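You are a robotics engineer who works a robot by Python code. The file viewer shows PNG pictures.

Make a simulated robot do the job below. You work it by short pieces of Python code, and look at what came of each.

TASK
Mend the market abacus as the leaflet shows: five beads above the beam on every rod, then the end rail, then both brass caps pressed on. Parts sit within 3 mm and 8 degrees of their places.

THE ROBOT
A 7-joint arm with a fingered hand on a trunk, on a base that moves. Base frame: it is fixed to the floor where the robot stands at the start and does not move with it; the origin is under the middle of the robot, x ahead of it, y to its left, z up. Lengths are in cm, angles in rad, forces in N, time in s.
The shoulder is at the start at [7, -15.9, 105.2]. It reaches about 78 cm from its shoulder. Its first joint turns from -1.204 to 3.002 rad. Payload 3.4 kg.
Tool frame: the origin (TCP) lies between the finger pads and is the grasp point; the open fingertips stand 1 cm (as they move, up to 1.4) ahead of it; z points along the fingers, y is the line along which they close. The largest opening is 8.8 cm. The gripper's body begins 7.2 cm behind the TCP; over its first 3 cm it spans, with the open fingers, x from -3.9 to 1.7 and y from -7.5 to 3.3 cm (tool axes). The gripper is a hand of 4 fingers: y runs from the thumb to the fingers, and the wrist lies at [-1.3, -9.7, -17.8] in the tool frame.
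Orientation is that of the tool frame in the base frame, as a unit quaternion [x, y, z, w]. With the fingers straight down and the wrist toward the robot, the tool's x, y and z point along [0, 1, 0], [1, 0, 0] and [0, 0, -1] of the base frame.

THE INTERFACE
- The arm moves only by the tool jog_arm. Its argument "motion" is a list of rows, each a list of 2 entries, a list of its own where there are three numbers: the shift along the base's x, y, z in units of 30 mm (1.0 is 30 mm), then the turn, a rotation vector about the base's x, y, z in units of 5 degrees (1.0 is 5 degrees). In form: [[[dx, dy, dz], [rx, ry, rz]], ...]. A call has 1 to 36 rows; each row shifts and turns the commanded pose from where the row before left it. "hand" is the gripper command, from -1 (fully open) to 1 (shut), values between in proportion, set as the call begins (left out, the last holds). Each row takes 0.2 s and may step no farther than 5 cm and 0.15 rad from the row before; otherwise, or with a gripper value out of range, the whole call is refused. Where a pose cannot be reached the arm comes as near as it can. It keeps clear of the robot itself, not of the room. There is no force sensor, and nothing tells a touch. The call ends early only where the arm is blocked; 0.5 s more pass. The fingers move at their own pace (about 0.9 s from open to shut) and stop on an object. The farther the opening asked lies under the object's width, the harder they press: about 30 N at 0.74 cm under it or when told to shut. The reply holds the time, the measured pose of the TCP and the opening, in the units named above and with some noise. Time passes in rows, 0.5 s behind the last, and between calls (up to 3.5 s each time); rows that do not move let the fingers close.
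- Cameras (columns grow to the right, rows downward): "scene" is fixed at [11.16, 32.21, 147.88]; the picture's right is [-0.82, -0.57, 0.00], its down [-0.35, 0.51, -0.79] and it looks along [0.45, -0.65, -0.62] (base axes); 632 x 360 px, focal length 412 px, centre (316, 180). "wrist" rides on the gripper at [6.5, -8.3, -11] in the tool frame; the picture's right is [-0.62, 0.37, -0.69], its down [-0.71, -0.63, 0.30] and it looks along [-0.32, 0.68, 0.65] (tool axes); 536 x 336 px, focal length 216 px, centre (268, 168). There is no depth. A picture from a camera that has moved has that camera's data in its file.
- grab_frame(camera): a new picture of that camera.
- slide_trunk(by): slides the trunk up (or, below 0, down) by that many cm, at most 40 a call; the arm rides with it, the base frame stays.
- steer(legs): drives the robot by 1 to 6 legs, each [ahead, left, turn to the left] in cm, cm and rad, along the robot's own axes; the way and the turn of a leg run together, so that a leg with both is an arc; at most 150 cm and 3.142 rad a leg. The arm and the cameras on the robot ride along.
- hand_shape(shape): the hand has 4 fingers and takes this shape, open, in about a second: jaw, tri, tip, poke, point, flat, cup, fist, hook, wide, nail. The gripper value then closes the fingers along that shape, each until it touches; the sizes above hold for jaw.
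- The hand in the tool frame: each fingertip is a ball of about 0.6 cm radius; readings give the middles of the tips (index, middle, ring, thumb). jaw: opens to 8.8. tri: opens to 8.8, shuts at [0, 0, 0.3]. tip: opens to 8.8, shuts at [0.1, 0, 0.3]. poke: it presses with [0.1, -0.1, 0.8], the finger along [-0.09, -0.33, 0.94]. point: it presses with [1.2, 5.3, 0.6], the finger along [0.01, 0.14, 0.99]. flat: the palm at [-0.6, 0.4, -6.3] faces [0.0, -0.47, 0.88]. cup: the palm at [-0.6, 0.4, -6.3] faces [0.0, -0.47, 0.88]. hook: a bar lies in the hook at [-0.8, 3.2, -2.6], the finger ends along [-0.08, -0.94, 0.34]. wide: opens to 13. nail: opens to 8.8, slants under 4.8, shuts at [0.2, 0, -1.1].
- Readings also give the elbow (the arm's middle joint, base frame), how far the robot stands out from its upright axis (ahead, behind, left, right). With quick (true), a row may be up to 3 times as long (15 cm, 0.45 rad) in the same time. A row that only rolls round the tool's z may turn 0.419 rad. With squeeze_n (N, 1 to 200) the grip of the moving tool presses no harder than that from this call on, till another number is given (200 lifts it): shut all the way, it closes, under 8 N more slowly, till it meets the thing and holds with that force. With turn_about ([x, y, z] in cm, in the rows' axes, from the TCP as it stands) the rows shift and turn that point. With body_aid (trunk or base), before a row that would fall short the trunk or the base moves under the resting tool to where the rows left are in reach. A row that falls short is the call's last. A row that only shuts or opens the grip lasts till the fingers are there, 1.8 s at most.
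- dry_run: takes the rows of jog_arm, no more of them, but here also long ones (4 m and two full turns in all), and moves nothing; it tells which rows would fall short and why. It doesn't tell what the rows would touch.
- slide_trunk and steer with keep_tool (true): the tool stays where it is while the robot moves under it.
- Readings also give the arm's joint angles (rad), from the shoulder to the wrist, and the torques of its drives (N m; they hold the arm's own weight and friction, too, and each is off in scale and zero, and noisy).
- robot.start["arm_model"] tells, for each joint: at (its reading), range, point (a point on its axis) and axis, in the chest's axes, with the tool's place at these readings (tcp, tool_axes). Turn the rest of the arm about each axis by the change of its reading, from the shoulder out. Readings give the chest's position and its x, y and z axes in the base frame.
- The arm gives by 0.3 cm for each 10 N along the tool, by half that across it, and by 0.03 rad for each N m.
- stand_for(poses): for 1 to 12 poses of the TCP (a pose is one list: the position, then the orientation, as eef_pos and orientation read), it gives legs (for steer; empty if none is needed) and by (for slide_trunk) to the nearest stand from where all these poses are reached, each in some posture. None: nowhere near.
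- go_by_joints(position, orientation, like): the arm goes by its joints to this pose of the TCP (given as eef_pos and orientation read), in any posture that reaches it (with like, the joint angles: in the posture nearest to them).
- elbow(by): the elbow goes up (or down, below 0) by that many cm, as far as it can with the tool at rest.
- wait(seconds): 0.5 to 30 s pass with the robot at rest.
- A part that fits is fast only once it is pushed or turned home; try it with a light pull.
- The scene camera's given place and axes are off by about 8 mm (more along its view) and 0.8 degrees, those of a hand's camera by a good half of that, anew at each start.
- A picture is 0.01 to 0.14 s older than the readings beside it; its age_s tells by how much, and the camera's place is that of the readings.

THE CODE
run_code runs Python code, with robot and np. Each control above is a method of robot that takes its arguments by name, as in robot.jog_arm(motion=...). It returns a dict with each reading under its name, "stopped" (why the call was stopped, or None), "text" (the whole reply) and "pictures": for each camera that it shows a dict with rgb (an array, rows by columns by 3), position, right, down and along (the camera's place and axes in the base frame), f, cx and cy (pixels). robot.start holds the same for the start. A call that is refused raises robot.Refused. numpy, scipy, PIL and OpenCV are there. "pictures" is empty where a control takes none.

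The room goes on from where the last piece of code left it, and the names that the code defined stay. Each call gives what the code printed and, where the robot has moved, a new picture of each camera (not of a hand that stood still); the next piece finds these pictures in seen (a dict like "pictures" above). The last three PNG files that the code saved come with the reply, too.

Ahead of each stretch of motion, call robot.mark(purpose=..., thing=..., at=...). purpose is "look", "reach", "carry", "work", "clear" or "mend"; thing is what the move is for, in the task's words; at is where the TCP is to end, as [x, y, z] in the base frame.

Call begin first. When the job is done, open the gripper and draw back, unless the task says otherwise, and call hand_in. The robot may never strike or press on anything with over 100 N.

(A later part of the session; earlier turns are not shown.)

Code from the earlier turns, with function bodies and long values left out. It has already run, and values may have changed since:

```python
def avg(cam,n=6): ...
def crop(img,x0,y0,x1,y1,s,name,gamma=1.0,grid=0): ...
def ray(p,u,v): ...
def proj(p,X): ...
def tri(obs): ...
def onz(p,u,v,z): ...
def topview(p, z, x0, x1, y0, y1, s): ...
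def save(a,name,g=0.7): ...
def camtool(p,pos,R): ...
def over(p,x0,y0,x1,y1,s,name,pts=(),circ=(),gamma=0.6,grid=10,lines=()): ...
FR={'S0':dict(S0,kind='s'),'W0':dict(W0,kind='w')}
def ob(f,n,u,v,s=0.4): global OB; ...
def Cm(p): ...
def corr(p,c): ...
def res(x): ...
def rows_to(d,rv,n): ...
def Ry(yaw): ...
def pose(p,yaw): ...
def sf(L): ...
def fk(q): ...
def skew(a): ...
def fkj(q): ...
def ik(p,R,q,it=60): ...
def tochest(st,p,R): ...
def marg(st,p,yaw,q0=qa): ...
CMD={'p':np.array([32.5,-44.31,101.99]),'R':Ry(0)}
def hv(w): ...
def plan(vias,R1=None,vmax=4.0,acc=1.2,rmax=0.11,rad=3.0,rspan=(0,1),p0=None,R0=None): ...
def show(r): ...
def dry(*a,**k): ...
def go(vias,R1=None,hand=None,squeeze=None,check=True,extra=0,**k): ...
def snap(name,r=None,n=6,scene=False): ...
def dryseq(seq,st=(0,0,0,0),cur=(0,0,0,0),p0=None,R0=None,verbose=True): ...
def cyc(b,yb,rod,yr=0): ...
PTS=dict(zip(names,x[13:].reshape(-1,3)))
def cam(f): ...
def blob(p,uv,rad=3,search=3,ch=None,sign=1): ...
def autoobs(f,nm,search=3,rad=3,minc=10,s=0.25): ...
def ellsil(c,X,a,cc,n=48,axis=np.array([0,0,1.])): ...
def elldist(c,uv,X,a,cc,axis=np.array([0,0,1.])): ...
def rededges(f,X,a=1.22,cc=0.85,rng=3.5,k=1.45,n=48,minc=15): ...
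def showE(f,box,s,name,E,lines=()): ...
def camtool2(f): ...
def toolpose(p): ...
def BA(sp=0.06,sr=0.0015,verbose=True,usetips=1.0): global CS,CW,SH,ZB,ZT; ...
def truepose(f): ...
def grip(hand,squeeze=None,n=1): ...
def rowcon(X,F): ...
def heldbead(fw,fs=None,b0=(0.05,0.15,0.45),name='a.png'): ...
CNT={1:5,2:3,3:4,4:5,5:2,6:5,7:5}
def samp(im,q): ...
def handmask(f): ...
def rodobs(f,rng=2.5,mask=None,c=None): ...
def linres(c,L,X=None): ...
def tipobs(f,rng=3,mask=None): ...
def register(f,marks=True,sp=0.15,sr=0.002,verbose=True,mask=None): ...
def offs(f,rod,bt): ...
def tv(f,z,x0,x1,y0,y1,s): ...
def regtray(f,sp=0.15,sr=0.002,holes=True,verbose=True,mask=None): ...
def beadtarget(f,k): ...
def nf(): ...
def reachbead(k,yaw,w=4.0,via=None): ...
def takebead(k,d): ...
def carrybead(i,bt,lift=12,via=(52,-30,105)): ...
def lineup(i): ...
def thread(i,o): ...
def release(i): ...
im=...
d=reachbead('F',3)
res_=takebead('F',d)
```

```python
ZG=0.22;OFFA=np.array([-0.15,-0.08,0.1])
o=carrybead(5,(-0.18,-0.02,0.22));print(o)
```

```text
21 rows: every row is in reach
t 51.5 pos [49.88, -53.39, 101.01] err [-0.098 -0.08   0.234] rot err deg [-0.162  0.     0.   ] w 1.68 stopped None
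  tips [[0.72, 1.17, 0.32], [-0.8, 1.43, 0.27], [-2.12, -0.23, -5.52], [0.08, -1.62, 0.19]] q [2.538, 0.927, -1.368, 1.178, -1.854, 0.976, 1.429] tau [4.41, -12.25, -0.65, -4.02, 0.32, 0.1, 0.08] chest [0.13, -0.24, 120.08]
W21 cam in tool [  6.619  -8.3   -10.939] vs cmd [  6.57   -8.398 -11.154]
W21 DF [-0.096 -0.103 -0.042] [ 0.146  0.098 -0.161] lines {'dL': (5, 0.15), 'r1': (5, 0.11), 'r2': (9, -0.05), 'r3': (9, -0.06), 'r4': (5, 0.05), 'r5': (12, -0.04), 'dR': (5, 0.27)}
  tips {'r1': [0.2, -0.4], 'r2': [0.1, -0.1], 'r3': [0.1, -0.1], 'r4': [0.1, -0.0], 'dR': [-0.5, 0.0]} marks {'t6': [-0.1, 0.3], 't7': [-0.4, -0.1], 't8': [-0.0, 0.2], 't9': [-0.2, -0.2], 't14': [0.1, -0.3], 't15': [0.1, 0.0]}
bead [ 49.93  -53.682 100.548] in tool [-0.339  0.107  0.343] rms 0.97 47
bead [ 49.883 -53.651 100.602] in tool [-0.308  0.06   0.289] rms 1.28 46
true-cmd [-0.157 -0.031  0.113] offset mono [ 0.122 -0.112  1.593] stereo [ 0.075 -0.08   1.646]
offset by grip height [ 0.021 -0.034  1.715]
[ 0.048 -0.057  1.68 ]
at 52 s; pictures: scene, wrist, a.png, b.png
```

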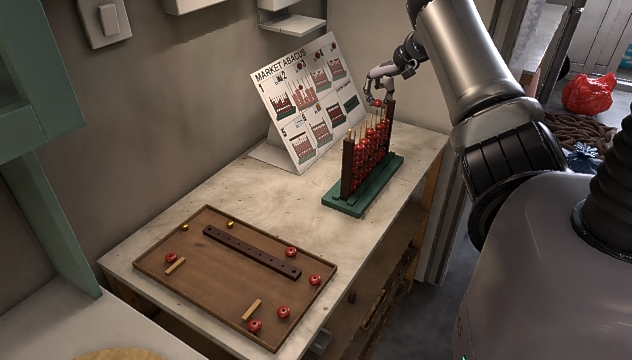

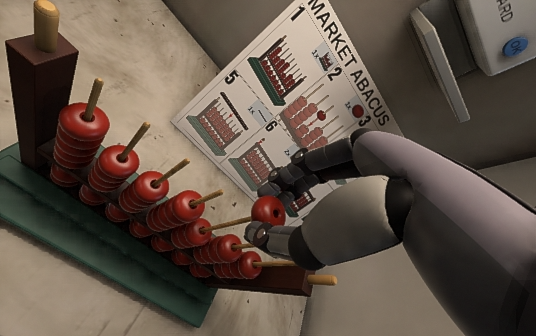

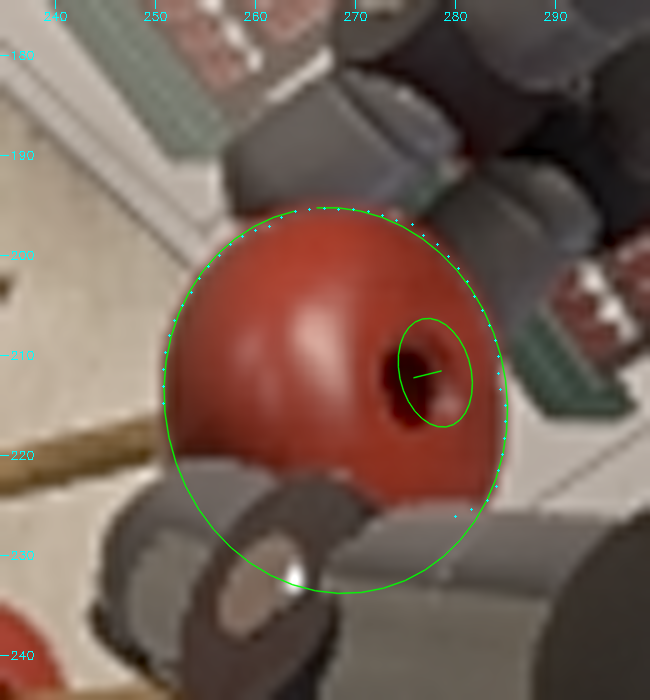

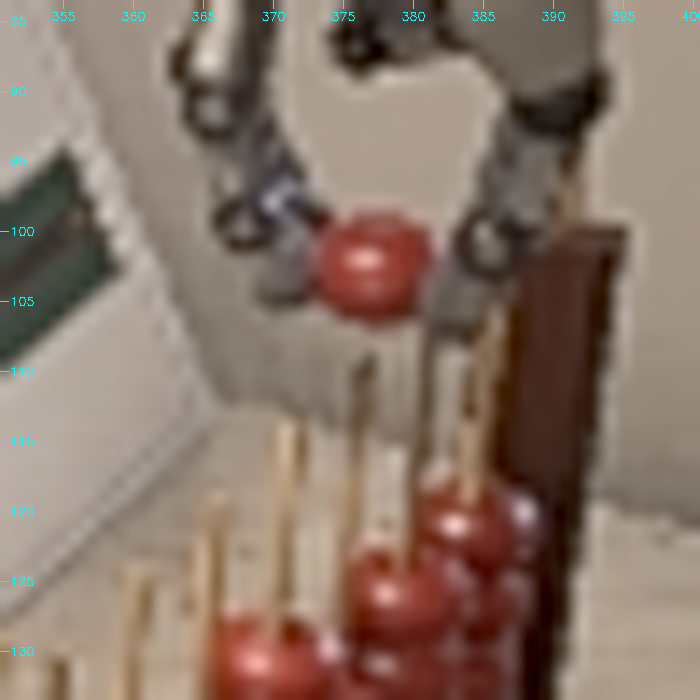

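```python
o=thread(5,np.array([0.03,-0.04,1.7]))
```

```text
t 53.1 pos [49.97, -53.33, 98.1] err [ 0.022 -0.06   0.274] rot err deg [-0.162  0.     0.   ] w 1.7 stopped None
  tips [[0.74, 1.22, 0.31], [-0.7, 1.38, 0.32], [-2.12, -0.23, -5.52], [0.08, -1.62, 0.19]] q [2.532, 0.981, -1.307, 1.173, -1.861, 0.916, 1.389] tau [4.2, -12.18, -0.51, -3.84, 0.5, 0.07, -0.02] chest [0.13, -0.25, 120.04]
W22 cam in tool [  6.749  -8.24  -11.039] vs cmd [  6.72   -8.218 -11.294]
W22 DF [-0.164  0.07  -0.001] [ 0.262  0.143 -0.103] lines {'r1': (5, 0.17), 'r2': (9, -0.02), 'r3': (9, -0.15), 'r4': (4, -0.02), 'r5': (3, -0.04), 'dR': (5, 0.21)}
  tips {'r1': [0.1, -0.6], 'r2': [0.2, -0.2], 'r3': [0.2, -0.1], 'r4': [0.1, 0.0], 'dR': [-0.8, -0.0]} marks {'t7': [-0.4, 0.1], 't8': [-0.0, 0.3], 't9': [-0.3, -0.0], 't14': [0.1, -0.2], 't15': [-0.0, -0.1]}
bead [ 49.884 -53.521  97.717] in tool [-0.27   0.029  0.232] rms 1.22 47
bead-tip [ 0.077  0.049 -1.239]
at 53 s; pictures: scene, wrist, a.png
```

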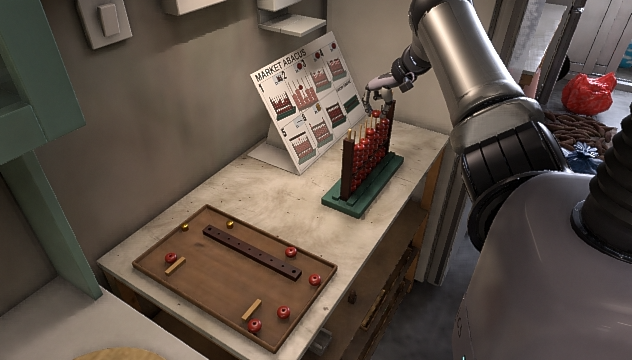

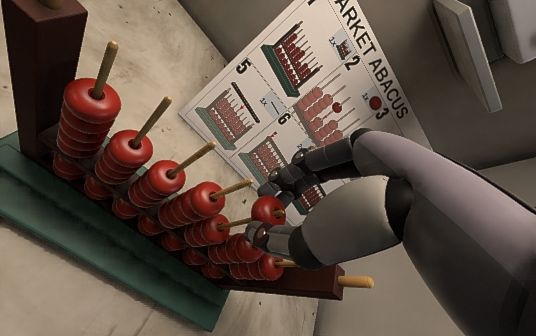

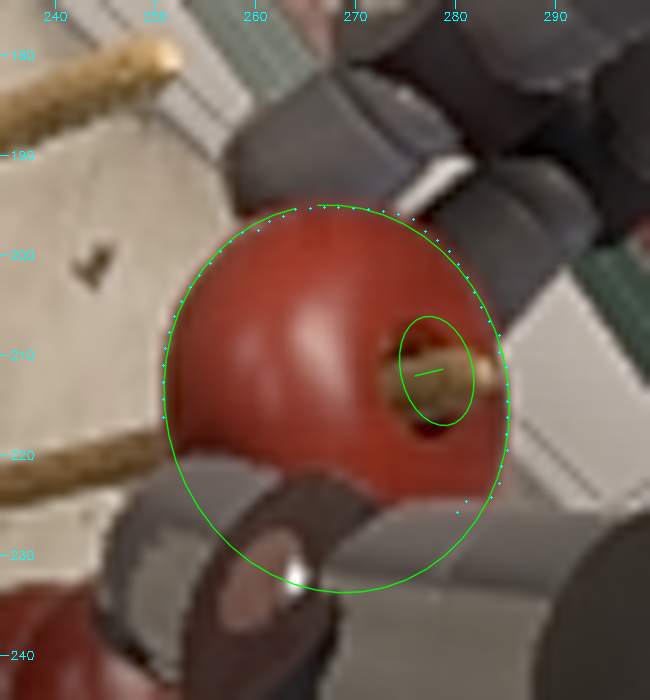

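```python
release(5)
d=reachbead('C',65,via=(51,-33,104.5))
```

```text
t 54.5 pos [49.98, -53.32, 98.09] err [ 0.032 -0.05   0.264] rot err deg [-0.162  0.     0.   ] w 3.88 stopped None
  tips [[0.76, 2.59, 0.41], [-0.7, 2.62, 0.39], [-2.13, -0.58, -4.75], [0.04, -2.75, 0.32]] q [2.532, 0.983, -1.307, 1.173, -1.861, 0.915, 1.389] tau [4.65, -12.64, -0.66, -3.73, 0.38, 0.15, 0.06] chest [0.13, -0.24, 120.04]
W23 cam in tool [  6.749  -8.24  -11.029] vs cmd [  6.73   -8.208 -11.274]
19 rows: every row is in reach
t 59.4 pos [42.4, -4.21, 83.27] err [0.123 0.159 0.3  ] rot err deg [ 0.062 -0.249  0.042] w 3.92 stopped None
  tips [[0.76, 2.59, 0.41], [-0.7, 2.62, 0.39], [-2.13, -0.58, -4.75], [0.04, -2.75, 0.32]] q [2.1, 0.424, -0.271, 2.14, -1.105, 0.714, -0.119] tau [13.08, -2.43, 0.59, -0.26, 0.01, 0.56, 0.02] chest [0.11, -0.19, 120.0]
W24 cam in tool [  6.54   -8.303 -10.896] vs cmd [  6.527  -8.142 -11.15 ]
W24 DF [ 0.071 -0.101  0.011] [ 0.04  -0.002  0.107] beads {'C': (43, 0.19), 'D': (27, 0.39)} marks {'h0': [0.2, -0.0]}
bead C [42.167 -4.298 79.45 ] vs map [0.003 0.009 0.   ] in tool [ 0.321 -0.168  3.683] true-cmd [0.236 0.083 0.165]
shift [-0.354 -0.075 -3.365]
at 59 s; pictures: scene, wrist, a.png
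```

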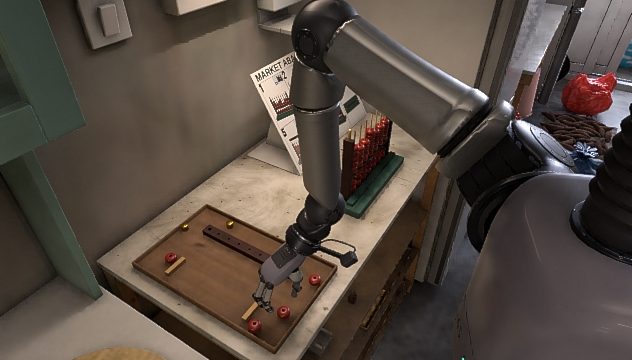

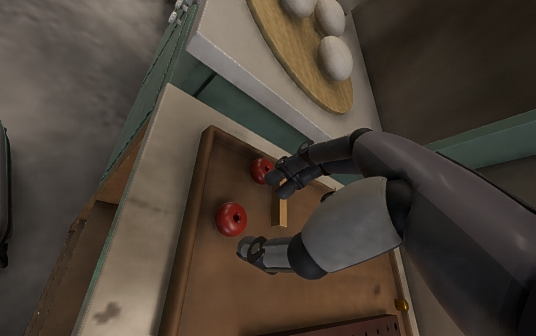

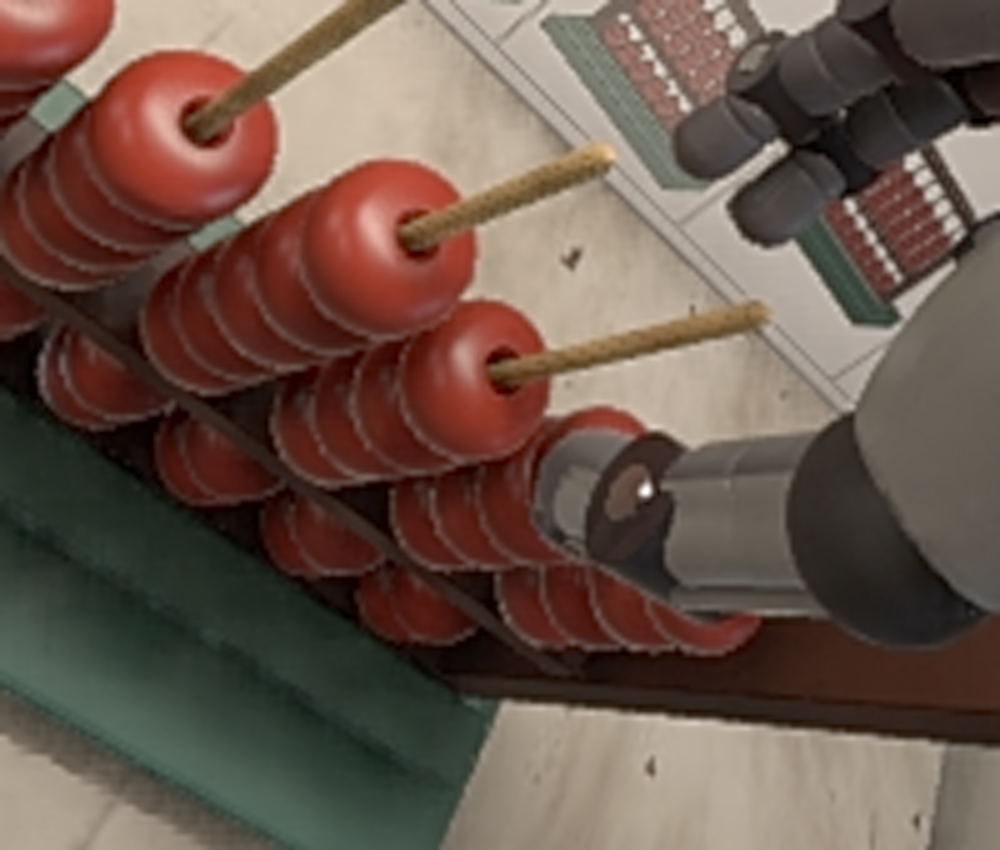

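```python
res_=takebead('C',d);print(res_)
```

```text
t 60.7 pos [41.85, -4.37, 79.8] err [-0.073  0.074  0.195] rot err deg [ 0.062 -0.249  0.042] w 3.92 stopped None
  tips [[0.76, 2.59, 0.41], [-0.7, 2.62, 0.39], [-2.13, -0.58, -4.75], [0.04, -2.75, 0.32]] q [1.953, 0.438, -0.216, 2.063, -1.045, 0.754, -0.18] tau [12.28, -2.01, 0.89, -0.61, 0.05, 0.55, 0.01] chest [0.11, -0.19, 120.0]
W25 cam in tool [  6.628  -8.09  -10.906] vs cmd [  6.757  -8.089 -11.055]
W25 DF [ 0.091 -0.014 -0.045] [ 0.001  0.012 -0.002] beads {'C': (31, 0.17)} marks {}
bead C [42.162 -4.312 79.45 ] vs map [-0.002 -0.005  0.   ] in tool [-0.145  0.094  0.243] true-cmd [0.067 0.109 0.087]
left [ 0.164 -0.039  0.078]
t 62.2 pos [41.84, -4.38, 79.78] err [-0.083  0.064  0.175] rot err deg [-0.05  -0.224  0.042] w 1.74 stopped None
  tips [[0.71, 1.15, 0.3], [-0.73, 1.49, 0.37], [-2.1, -0.55, -4.97], [0.03, -1.79, 0.17]] q [1.953, 0.438, -0.216, 2.063, -1.045, 0.754, -0.18] tau [12.89, -2.08, 0.73, -0.16, -0.04, 0.45, 0.07] chest [0.11, -0.19, 120.0]
W26 cam in tool [  6.623  -8.112 -10.903] vs cmd [  6.762  -8.103 -11.045]
W26 DF [0. 0. 0.] [0. 0. 0.] beads {} marks {}
bead [42.456 -4.47  79.114] in tool [-0.515  0.1    0.472] rms 1.04 45
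(array([42.456, -4.47 , 79.114]), array([-0.515,  0.1  ,  0.472]))
at 62 s; pictures: scene, wrist, a.png
```

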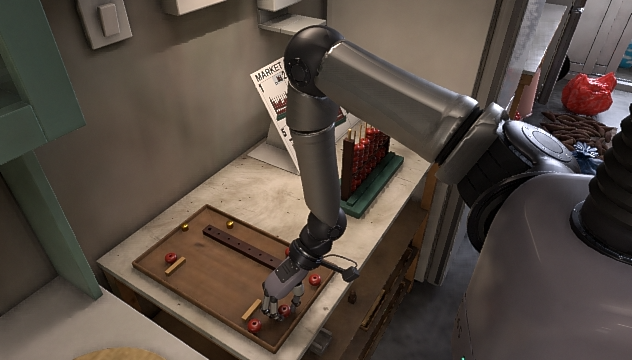

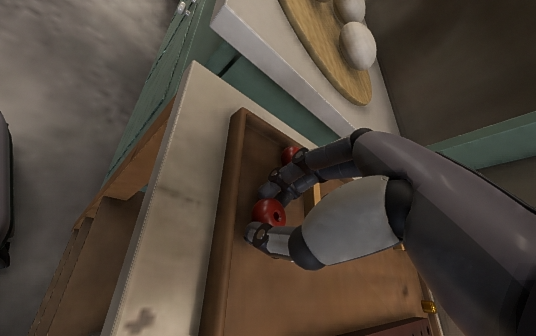

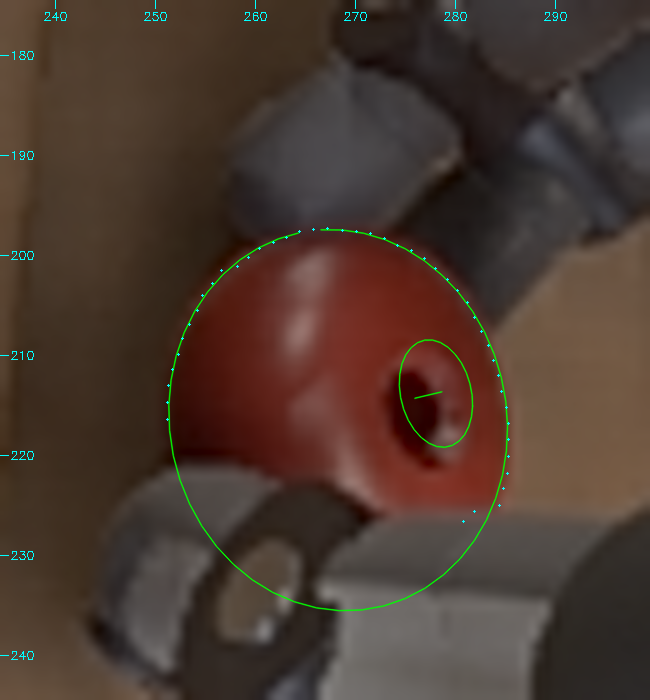

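```python
ZG=0.26;OFFA=np.array([-0.2,-0.15,0.15])
o=carrybead(2,(-0.38,-0.05,0.26));print(o)
```

```text
18 rows: every row is in reach
t 66.4 pos [49.6, -44.13, 101.0] err [-0.037 -0.063  0.239] rot err deg [-0.162 -0.324  0.324] w 1.69 stopped None
  tips [[0.78, 1.12, 0.3], [-0.8, 1.41, 0.26], [-2.11, -0.43, -5.57], [0.08, -1.58, 0.21]] q [2.576, 0.644, -1.293, 1.649, -1.698, 0.84, 1.218] tau [5.9, -10.14, -0.59, -3.49, 0.45, 0.15, -0.01] chest [0.25, -0.24, 119.95]
W27 cam in tool [  6.566  -8.35  -11.156] vs cmd [  6.487  -8.487 -11.329]
W27 DF [-0.118 -0.032  0.09 ] [ 0.063 -0.021 -0.06 ] lines {'dL': (5, -0.02), 'r1': (5, -0.11), 'r2': (6, -0.22), 'r3': (1, -0.78), 'r4': (2, 0.05), 'r5': (9, 0.21), 'r6': (5, -0.08), 'r7': (5, 0.07), 'dR': (2, 0.42)}
  tips {'dL': [0.0, 0.1], 'r1': [0.7, -0.2], 'r5': [0.6, 0.0], 'r6': [0.1, 0.0], 'r7': [0.2, 0.0]} marks {'t1': [0.0, -0.1], 't2': [0.0, -0.1], 't3': [-0.2, 0.1], 't4': [-0.3, 0.0], 't6': [0.0, 0.1], 't7': [-0.2, -0.1], 't8': [0.1, 0.3], 't9': [-0.2, -0.1], 't10': [-0.1, -0.1], 't11': [-0.1, 0.0], 't12': [0.0, 0.1], 't14': [-0.0, -0.1], 't15': [-0.2, 0.2], 't18': [1.3, -1.1]}
bead [ 49.484 -44.74  100.557] in tool [-0.561  0.019  0.343] rms 1.03 42
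bead [ 49.395 -44.68  100.656] in tool [-0.501 -0.069  0.245] rms 1.2 41
true-cmd [-0.177 -0.111  0.139] offset mono [ 0.097 -0.143  1.606] stereo [ 0.008 -0.084  1.705]
offset by grip height [ 0.02  -0.094  1.689]
[ 0.014 -0.089  1.697]
at 66 s; pictures: scene, wrist, a.png, b.png
```

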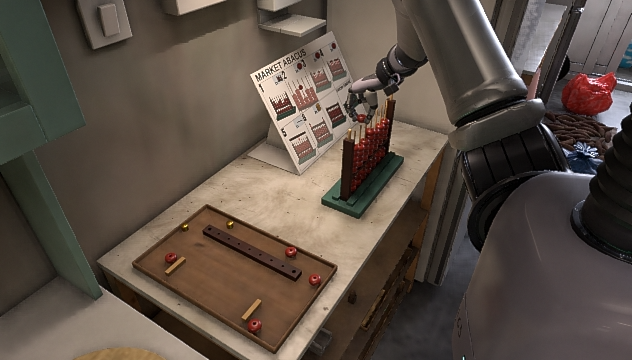

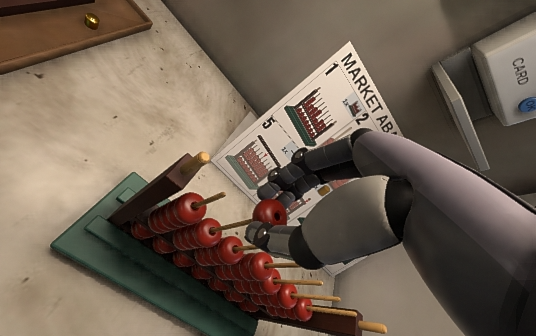

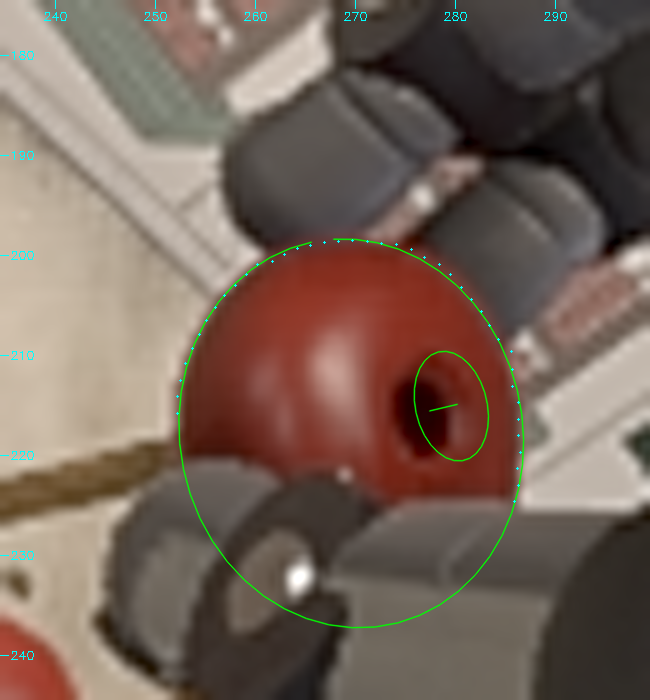

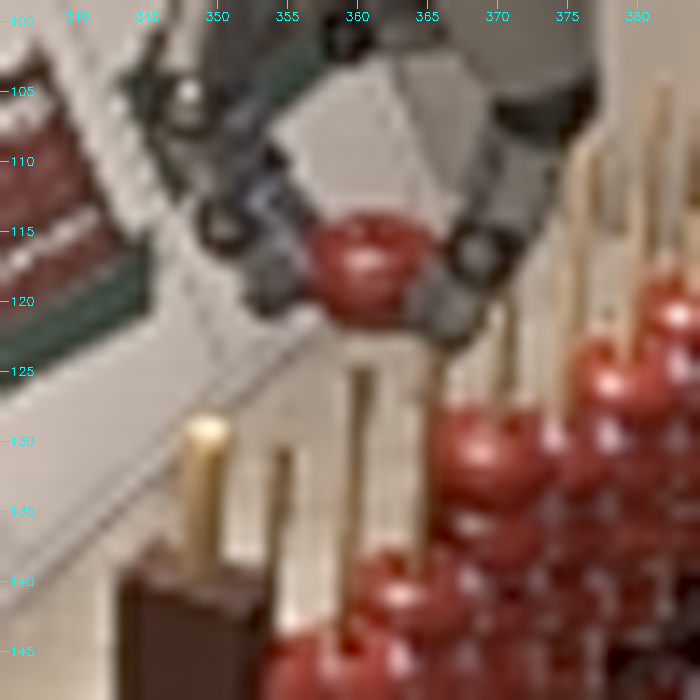

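```python
def through(i,o):
    p=CMD['p'];go([p+[-o[0],-o[1],min(-0.2,1.1-o[2])],p+[-o[0],-o[1],-1.25-o[2]]],vmax=0.7,acc=0.4,rad=0.1)
    f=nf();snap(f,scene=True);register(f);X,b=heldbead(f,b0=BT0);print('bead-tip',X-PTS['r%d'%i]);return X-PTS['r%d'%i]
BT0=(-0.5,-0.05,0.26)
o=through(2,np.array([0.02,-0.09,1.7]))
```

```text
t 67.9 pos [49.6, -44.09, 97.93] err [-0.017 -0.113  0.119] rot err deg [-0.162 -0.324  0.162] w 1.6 stopped None
  tips [[0.68, 1.06, 0.36], [-0.8, 1.41, 0.26], [-2.11, -0.43, -5.57], [0.08, -1.58, 0.21]] q [2.566, 0.717, -1.239, 1.642, -1.653, 0.782, 1.138] tau [5.72, -10.36, -0.47, -3.46, 0.44, 0.19, -0.01] chest [0.12, -0.17, 120.21]
W28 cam in tool [  6.672  -8.328 -11.136] vs cmd [  6.567  -8.427 -11.189]
W28 DF [-0.021  0.013  0.068] [ 0.095 -0.038 -0.023] lines {'dL': (5, 0.06), 'r1': (5, -0.19), 'r5': (9, -0.06), 'r6': (5, 0.14), 'r7': (5, 0.16)}
  tips {'dL': [-0.1, 0.2], 'r1': [0.7, -0.3], 'r5': [0.2, -0.0], 'r6': [0.2, -0.0], 'r7': [0.3, 0.0]} marks {'t1': [0.0, -0.1], 't2': [0.0, -0.2], 't3': [-0.4, 0.2], 't4': [-0.2, 0.0], 't6': [0.1, 0.2], 't7': [-0.2, 0.0], 't8': [0.1, 0.2], 't9': [-0.3, 0.0], 't10': [-0.2, -0.2], 't11': [-0.0, -0.1], 't14': [-0.1, -0.1], 't15': [-0.2, 0.4], 't18': [1.3, -1.5]}
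bead [ 49.368 -44.598  97.667] in tool [-0.5   -0.106  0.198] rms 0.81 40
bead-tip [-0.019 -0.001 -1.284]
at 68 s; pictures: scene, wrist, a.png
```

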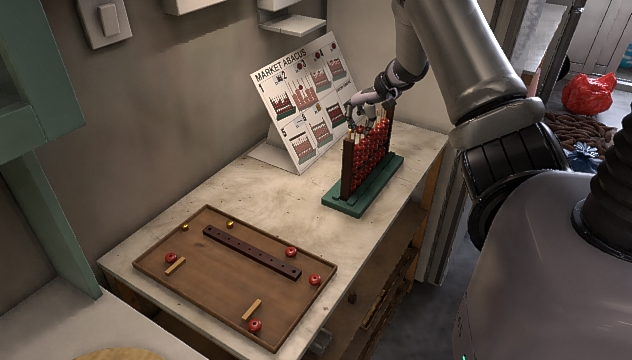

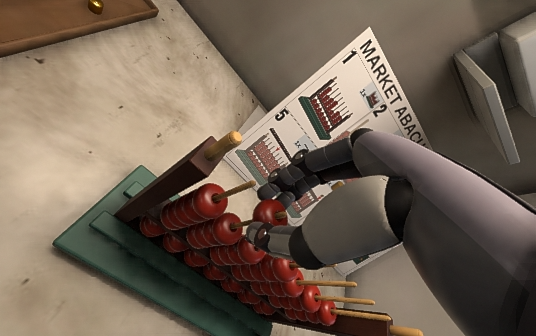

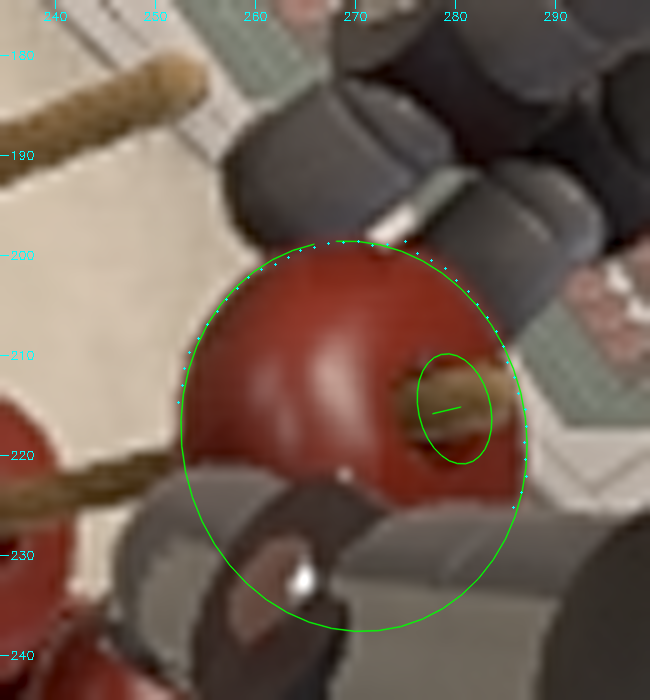

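```python
release(2)
BG=np.array([0.12,0.06,0.32])
d=reachbead('A',10,via=(50.5,-32,104.5))
```

```text
t 69.4 pos [49.6, -44.08, 97.93] err [-0.017 -0.103  0.119] rot err deg [-0.162 -0.324  0.162] w 3.95 stopped None
  tips [[0.73, 2.59, 0.27], [-0.73, 2.62, 0.34], [-2.02, -0.61, -4.61], [-0.03, -2.7, 0.32]] q [2.566, 0.717, -1.239, 1.642, -1.653, 0.782, 1.136] tau [6.35, -10.91, -0.67, -3.25, 0.35, 0.25, 0.06] chest [0.12, -0.16, 120.21]
W29 cam in tool [  6.672  -8.338 -11.136] vs cmd [  6.577  -8.437 -11.189]
14 rows: every row is in reach
t 72.8 pos [50.24, -17.59, 83.15] err [-0.083 -0.049  0.18 ] rot err deg [-0.161 -0.014 -0.183] w 4.05 stopped None
  tips [[0.73, 2.59, 0.27], [-0.73, 2.62, 0.34], [-2.02, -0.61, -4.61], [-0.03, -2.7, 0.32]] q [2.014, 0.36, -0.51, 2.04, -0.581, 0.808, 0.405] tau [11.88, -2.72, -0.38, -1.39, 0.22, 0.4, 0.03] chest [0.11, -0.19, 120.07]
W30 cam in tool [  6.566  -8.33  -10.927] vs cmd [  6.589  -8.396 -11.09 ]
W30 DF [ 0.039 -0.133 -0.062] [ 0.041  0.007 -0.007] beads {'B': (48, 0.19), 'H': (35, 0.23), 'A': (43, 0.38)} marks {'t2': [0.1, -0.4], 't5': [-0.1, 1.5], 'h0': [0.7, -0.3], 'h1': [0.1, -0.0], 'h2': [0.1, -0.1], 'h3': [0.1, -0.0], 'h4': [0.1, -0.1], 'h5': [0.1, -0.1], 'h6': [0.1, -0.1], 'h7': [0.2, -0.2], 'h8': [0.3, -0.1]}
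bead A [ 50.205 -17.384  79.45 ] vs map [-0.037  0.027  0.   ] in tool [0.285 0.101 3.633] true-cmd [-0.168 -0.122  0.114]
shift [ 0.011  0.151 -3.314]
at 73 s; pictures: scene, wrist, a.png
```

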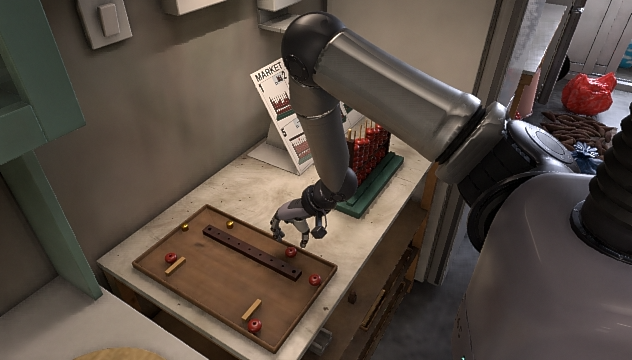

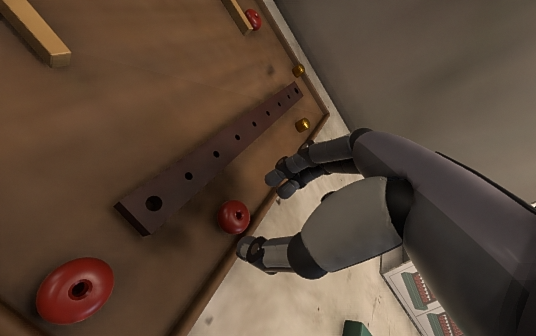

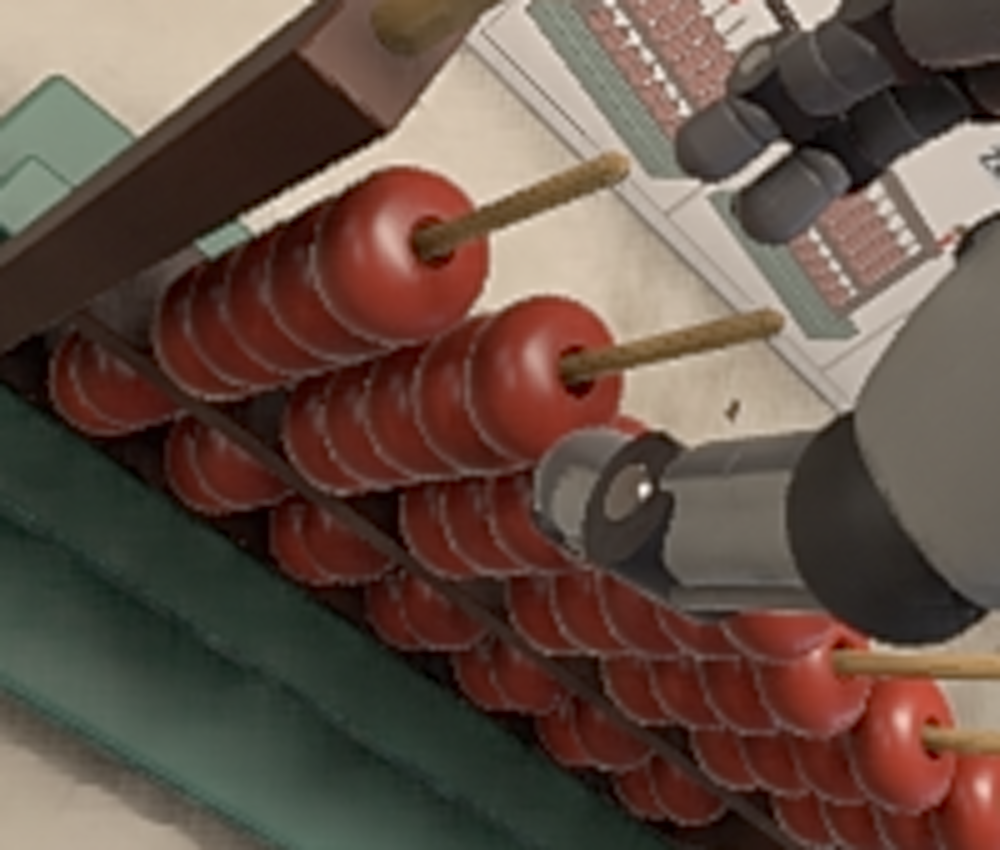

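```python
res_=takebead('A',d-[0.05,0.04,0.0]);print(res_)
```

```text
t 74.1 pos [50.37, -17.43, 79.86] err [ 0.086 -0.001  0.204] rot err deg [-0.088  0.074 -0.183] w 4.05 stopped None
  tips [[0.73, 2.59, 0.27], [-0.73, 2.62, 0.34], [-2.02, -0.61, -4.61], [-0.03, -2.7, 0.32]] q [1.885, 0.37, -0.452, 1.953, -0.529, 0.833, 0.396] tau [12.46, -2.65, -0.88, -0.99, 0.28, 0.52, 0.06] chest [0.13, -0.18, 120.11]
W31 cam in tool [  6.682  -8.337 -11.086] vs cmd [  6.707  -8.214 -11.294]
W31 DF [ 0.03  -0.058  0.023] [-0.049 -0.023 -0.028] beads {'B': (36, 0.19), 'H': (13, 0.08), 'A': (36, 0.58)} marks {'t2': [0.1, -0.2], 't3': [0.1, -0.1], 'h1': [0.0, -0.1], 'h2': [0.0, 0.0], 'h3': [0.1, 0.0], 'h4': [0.2, -0.0], 'h5': [0.2, -0.1], 'h6': [0.2, -0.1], 'h7': [0.3, -0.2], 'h8': [0.2, 0.3]}
bead A [ 50.179 -17.395  79.45 ] vs map [-0.062  0.017  0.   ] in tool [ 0.093 -0.081  0.421] true-cmd [-0.009 -0.042  0.215]
left [-0.134 -0.051 -0.1  ]
t 75.6 pos [50.37, -17.43, 79.86] err [ 0.086 -0.001  0.204] rot err deg [-0.088  0.074 -0.183] w 1.81 stopped None
  tips [[0.64, 1.38, 0.35], [-0.7, 1.58, 0.29], [-2.15, -0.54, -4.84], [0.03, -1.55, 0.18]] q [1.885, 0.368, -0.452, 1.953, -0.529, 0.833, 0.4] tau [12.34, -1.75, -0.52, -0.93, 0.2, 0.45, 0.04] chest [0.13, -0.19, 120.11]
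W32 cam in tool [  6.69   -8.326 -11.096] vs cmd [  6.715  -8.203 -11.304]
W32 DF [-0.016 -0.021  0.068] [-0.029 -0.001  0.009] beads {'B': (35, 0.15), 'H': (13, 0.15)} marks {}
bead [ 50.616 -17.749  79.135] in tool [-0.322  0.289  0.675] rms 0.96 47
(array([ 50.616, -17.749,  79.135]), array([-0.322,  0.289,  0.675]))
at 76 s; pictures: scene, wrist, a.png
```

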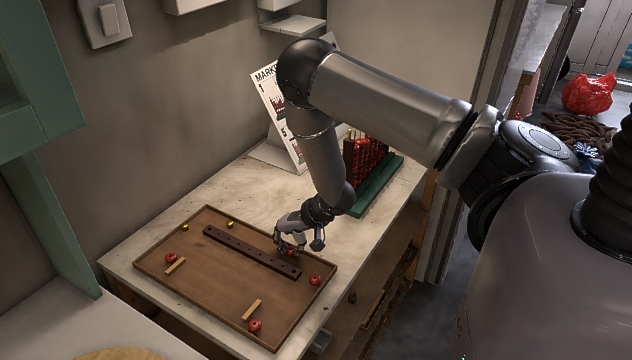

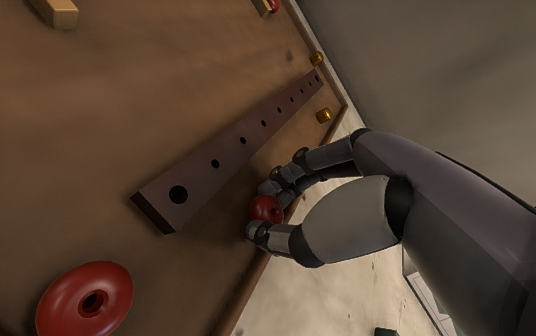

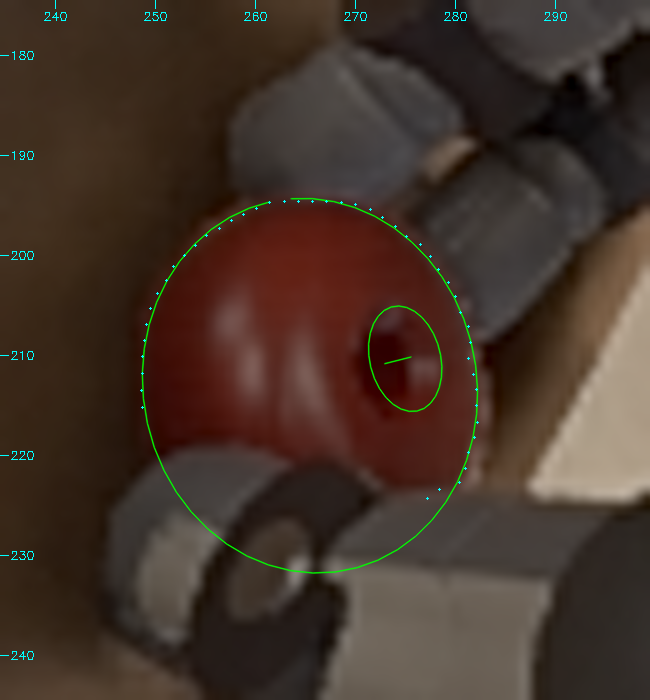

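```python
ZG=0.40;OFFA=np.array([-0.18,-0.11,0.14])
o=carrybead(3,(-0.17,0.08,0.40),lift=13,via=(50.5,-31,105.5));print(o)
```

```text
16 rows: every row is in reach
t 79.4 pos [49.7, -47.39, 101.13] err [ 0.073 -0.083  0.218] rot err deg [ 0.    -0.324 -0.081] w 1.63 stopped None
  tips [[0.68, 1.32, 0.28], [-0.7, 1.58, 0.29], [-2.03, -0.31, -5.46], [-0.03, -1.5, 0.3]] q [2.597, 0.738, -1.323, 1.51, -1.782, 0.86, 1.29] tau [5.24, -11.12, -0.64, -3.75, 0.47, 0.13, 0.0] chest [0.04, -0.24, 120.13]
W33 cam in tool [  6.678  -8.367 -11.057] vs cmd [  6.607  -8.347 -11.228]
W33 DF [-0.089 -0.017  0.064] [ 0.129 -0.043  0.003] lines {'dL': (5, 0.32), 'r1': (5, 0.04), 'r2': (5, -0.1), 'r3': (7, -0.25), 'r5': (5, -0.05), 'r6': (5, 0.4), 'r7': (5, 0.14), 'dR': (5, 0.19)}
  tips {'dL': [-0.2, 0.2], 'r1': [0.6, -0.5], 'r2': [0.4, -0.2], 'r6': [0.1, 0.0], 'r7': [0.6, 0.0], 'dR': [-0.8, -0.1]} marks {'t1': [0.1, 0.0], 't2': [0.2, 0.0], 't4': [-0.2, 0.3], 't6': [-0.0, 0.1], 't7': [-0.2, 0.1], 't8': [-0.1, -0.0], 't9': [-0.1, -0.2], 't10': [0.0, -0.1], 't14': [0.0, -0.3], 't15': [-0.0, -0.1]}
bead [ 49.681 -47.621 100.502] in tool [-0.268  0.127  0.484] rms 1.15 46
bead [ 49.636 -47.591 100.553] in tool [-0.238  0.082  0.432] rms 1.31 46
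true-cmd [-0.076 -0.045  0.073] offset mono [ 0.154 -0.034  1.55 ] stereo [ 0.109 -0.004  1.602]
offset by grip height [0.084 0.017 1.634]
[0.096 0.006 1.618]
at 79 s; pictures: scene, wrist, a.png, b.png
```

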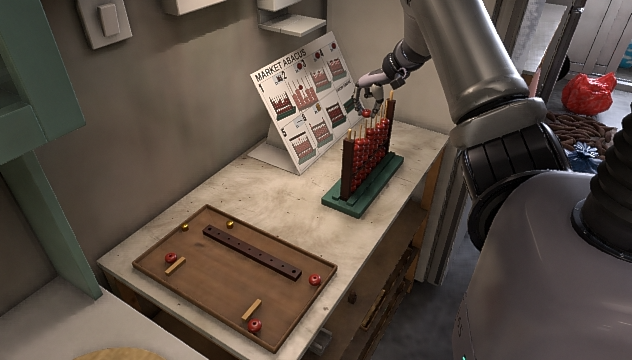

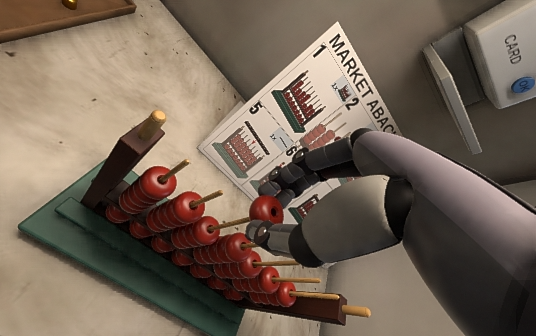

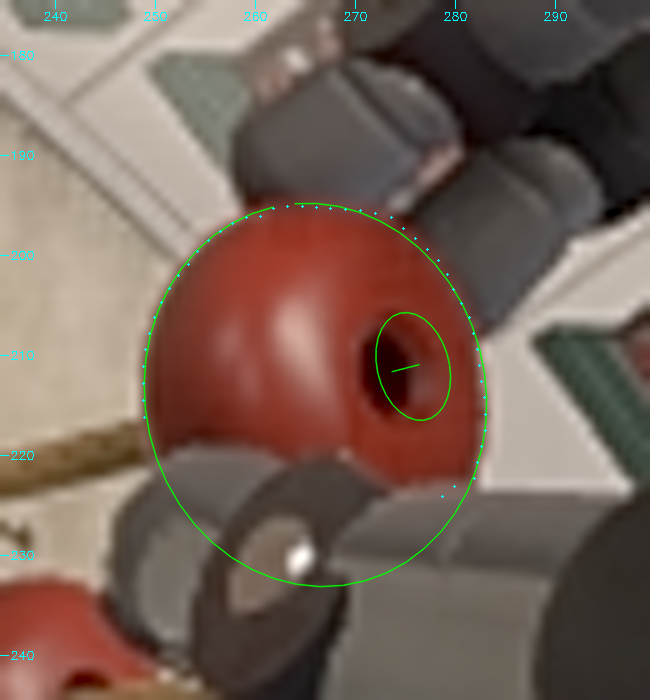

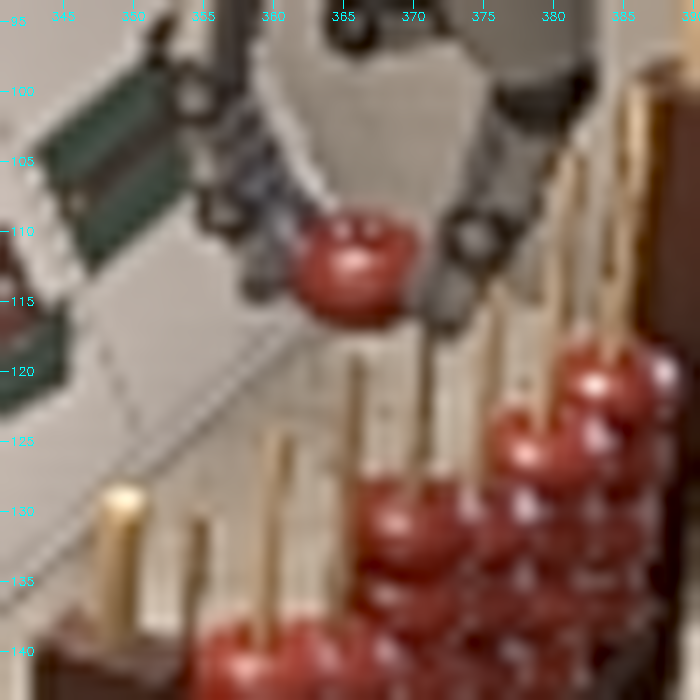

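```python
BT0=(-0.2,0.05,0.4)
o=through(3,np.array([0.09,0.02,1.62]))
```

```text
t 81.1 pos [49.36, -47.47, 98.22] err [-0.177 -0.143  0.178] rot err deg [ 0.    -0.324 -0.162] w 1.61 stopped None
  tips [[0.68, 1.32, 0.28], [-0.81, 1.54, 0.26], [-2.03, -0.31, -5.46], [0.09, -1.45, 0.25]] q [2.58, 0.801, -1.279, 1.501, -1.744, 0.819, 1.222] tau [4.82, -10.69, -0.83, -3.22, 0.31, -0.02, -0.01] chest [0.06, -0.23, 120.13]
W34 cam in tool [  6.767  -8.197 -11.036] vs cmd [  6.647  -8.417 -11.168]
W34 DF [ 0.007 -0.014  0.065] [ 0.197 -0.074 -0.036] lines {'dL': (5, 0.17), 'r1': (5, -0.06), 'r2': (5, -0.2), 'r6': (5, -0.02), 'r7': (5, 0.13), 'dR': (5, 0.18)}
  tips {'dL': [-0.4, 0.5], 'r1': [0.6, -0.4], 'r2': [0.6, -0.2], 'r6': [0.3, 0.0], 'r7': [0.4, 0.1], 'dR': [-0.8, -0.1]} marks {'t1': [0.1, 0.0], 't2': [0.3, 0.0], 't4': [-0.2, 0.3], 't6': [0.1, 0.1], 't7': [-0.3, -0.2], 't8': [0.1, 0.1], 't9': [-0.2, -0.2], 't10': [0.1, -0.1], 't14': [0.1, -0.3], 't15': [-0.2, 0.1]}
bead [ 49.57  -47.69   97.645] in tool [-0.277  0.137  0.491] rms 1.2 46
bead-tip [ 0.043 -0.102 -1.307]
at 81 s; pictures: scene, wrist, a.png
```

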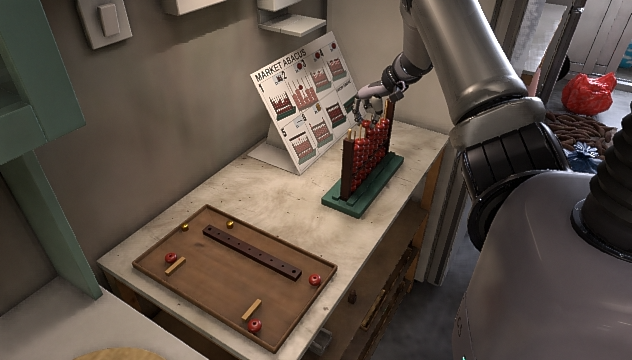

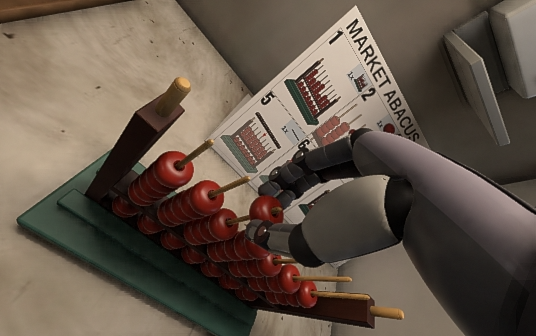

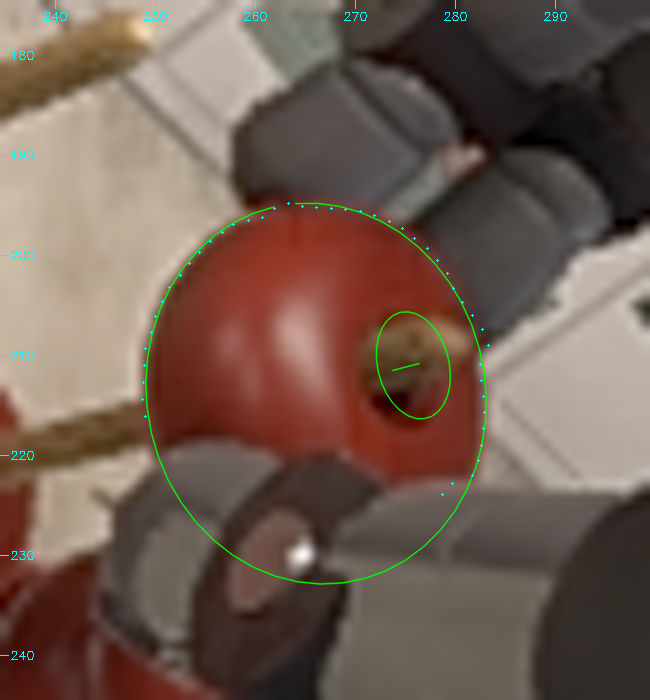

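```python
release(3)
BG=np.array([0.15,0.08,0.32])
d=reachbead('B',85,via=(50.5,-33,104.5))
```

```text
t 82.6 pos [49.32, -47.48, 98.19] err [-0.217 -0.153  0.148] rot err deg [ 0.    -0.324 -0.162] w 3.91 stopped None
  tips [[0.84, 2.56, 0.3], [-0.7, 2.57, 0.26], [-2.04, -0.59, -4.74], [0.05, -2.64, 0.24]] q [2.58, 0.801, -1.279, 1.501, -1.744, 0.819, 1.222] tau [5.6, -11.96, -0.54, -3.26, 0.38, 0.23, 0.05] chest [0.04, -0.24, 120.13]
W35 cam in tool [  6.757  -8.197 -11.056] vs cmd [  6.627  -8.457 -11.158]
21 rows: every row is in reach
t 87.5 pos [41.75, -14.19, 83.25] err [-0.121 -0.003  0.28 ] rot err deg [-0.224  0.124 -0.273] w 3.94 stopped None
  tips [[0.84, 2.56, 0.3], [-0.7, 2.57, 0.26], [-2.07, -0.61, -4.56], [0.05, -2.64, 0.24]] q [2.196, 0.703, -0.475, 1.955, -1.941, 0.7, 0.099] tau [9.71, -4.64, 0.99, -1.23, 0.07, 0.4, 0.02] chest [0.15, -0.16, 120.06]
W36 cam in tool [  6.624  -8.247 -10.964] vs cmd [  6.764  -8.184 -11.29 ]
W36 DF [-0.057 -0.074 -0.084] [ 0.085 -0.075  0.008] beads {'B': (43, 0.17), 'H': (14, 0.12), 'D': (41, 0.3)} marks {'h0': [0.3, 0.8], 'h1': [0.1, 0.0], 'h2': [-0.0, -0.1], 'h3': [-0.1, -0.2], 'h4': [0.1, 0.1], 'h5': [-0.1, -0.4]}
bead B [ 41.6   -14.097  79.45 ] vs map [-0.009 -0.003  0.   ] in tool [0.165 0.169 3.731] true-cmd [-0.131 -0.084  0.212]
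shift [ 0.     0.08  -3.411]
at 87 s; pictures: scene, wrist, a.png
```

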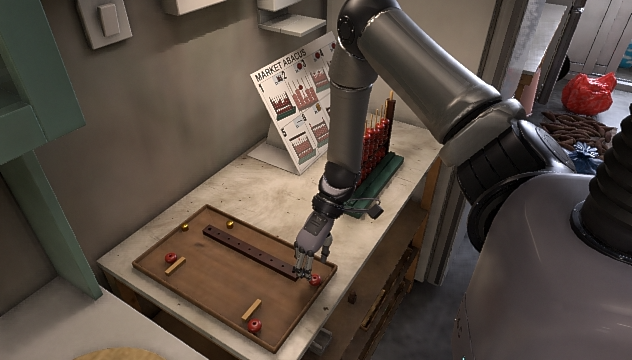

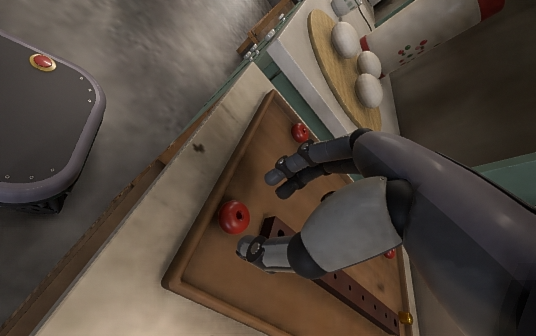

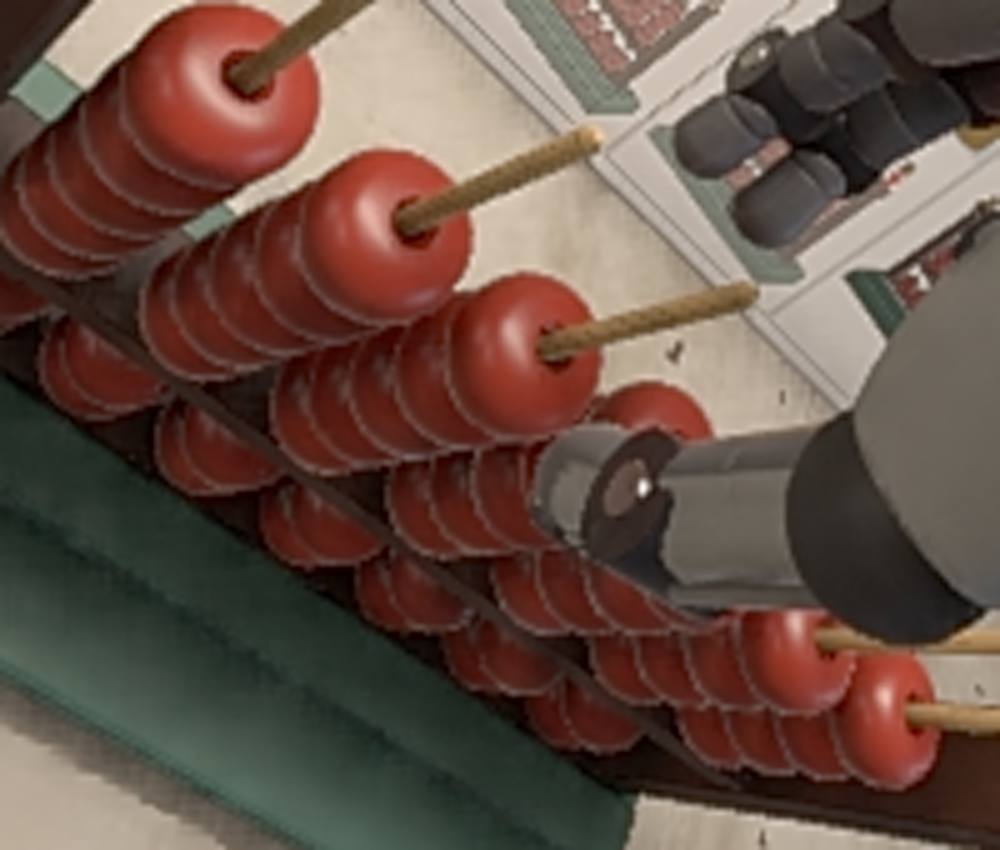

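```python
res_=takebead('B',d+[-0.03,-0.02,0.02]);print(res_)
```

```text
t 88.7 pos [41.86, -14.17, 79.77] err [ 0.018 -0.044  0.192] rot err deg [-0.224  0.124 -0.273] w 3.94 stopped None
  tips [[0.84, 2.56, 0.3], [-0.7, 2.57, 0.26], [-2.07, -0.61, -4.56], [0.05, -2.64, 0.24]] q [2.065, 0.775, -0.363, 1.869, -1.934, 0.658, 0.07] tau [9.96, -3.71, 1.13, -1.05, 0.14, 0.38, 0.0] chest [0.16, -0.17, 120.03]
W37 cam in tool [  6.632  -8.167 -10.985] vs cmd [  6.628  -8.132 -11.222]
W37 DF [ 0.06  -0.127 -0.249] [ 0.021 -0.046  0.025] beads {'B': (35, 0.2), 'D': (48, 0.31)} marks {'h1': [-0.2, -0.2], 'h2': [0.1, 0.1], 'h3': [0.0, -0.2], 'h4': [0.2, 0.0], 'h5': [0.2, 0.0]}
bead B [ 41.598 -14.105  79.45 ] vs map [-0.011 -0.012  0.   ] in tool [0.198 0.097 0.44 ] true-cmd [-0.055 -0.092  0.311]
left [-0.047  0.021 -0.12 ]
t 90.2 pos [41.87, -14.15, 79.77] err [ 0.028 -0.024  0.192] rot err deg [-0.224  0.124 -0.273] w 1.85 stopped None
  tips [[0.81, 1.59, 0.25], [-0.79, 1.21, 0.32], [-2.14, -0.6, -4.9], [0.02, -1.55, 0.2]] q [2.065, 0.777, -0.363, 1.869, -1.934, 0.658, 0.068] tau [10.33, -4.05, 0.93, -0.78, 0.02, 0.45, 0.06] chest [0.16, -0.17, 120.03]
W38 cam in tool [  6.64   -8.188 -10.985] vs cmd [  6.628  -8.132 -11.222]
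W38 DF [ 0.012 -0.125 -0.243] [ 0.039  0.021 -0.01 ] beads {'D': (48, 0.32)} marks {'h1': [-0.1, 0.0], 'h2': [0.1, 0.2], 'h3': [-0.1, -0.1], 'h4': [-0.1, -0.2], 'h5': [0.2, 0.2]}
bead [ 41.509 -14.102  79.528] in tool [0.277 0.088 0.347] rms 1.02 49
(array([ 41.509, -14.102,  79.528]), array([0.277, 0.088, 0.347]))
at 90 s; pictures: scene, wrist, a.png
```

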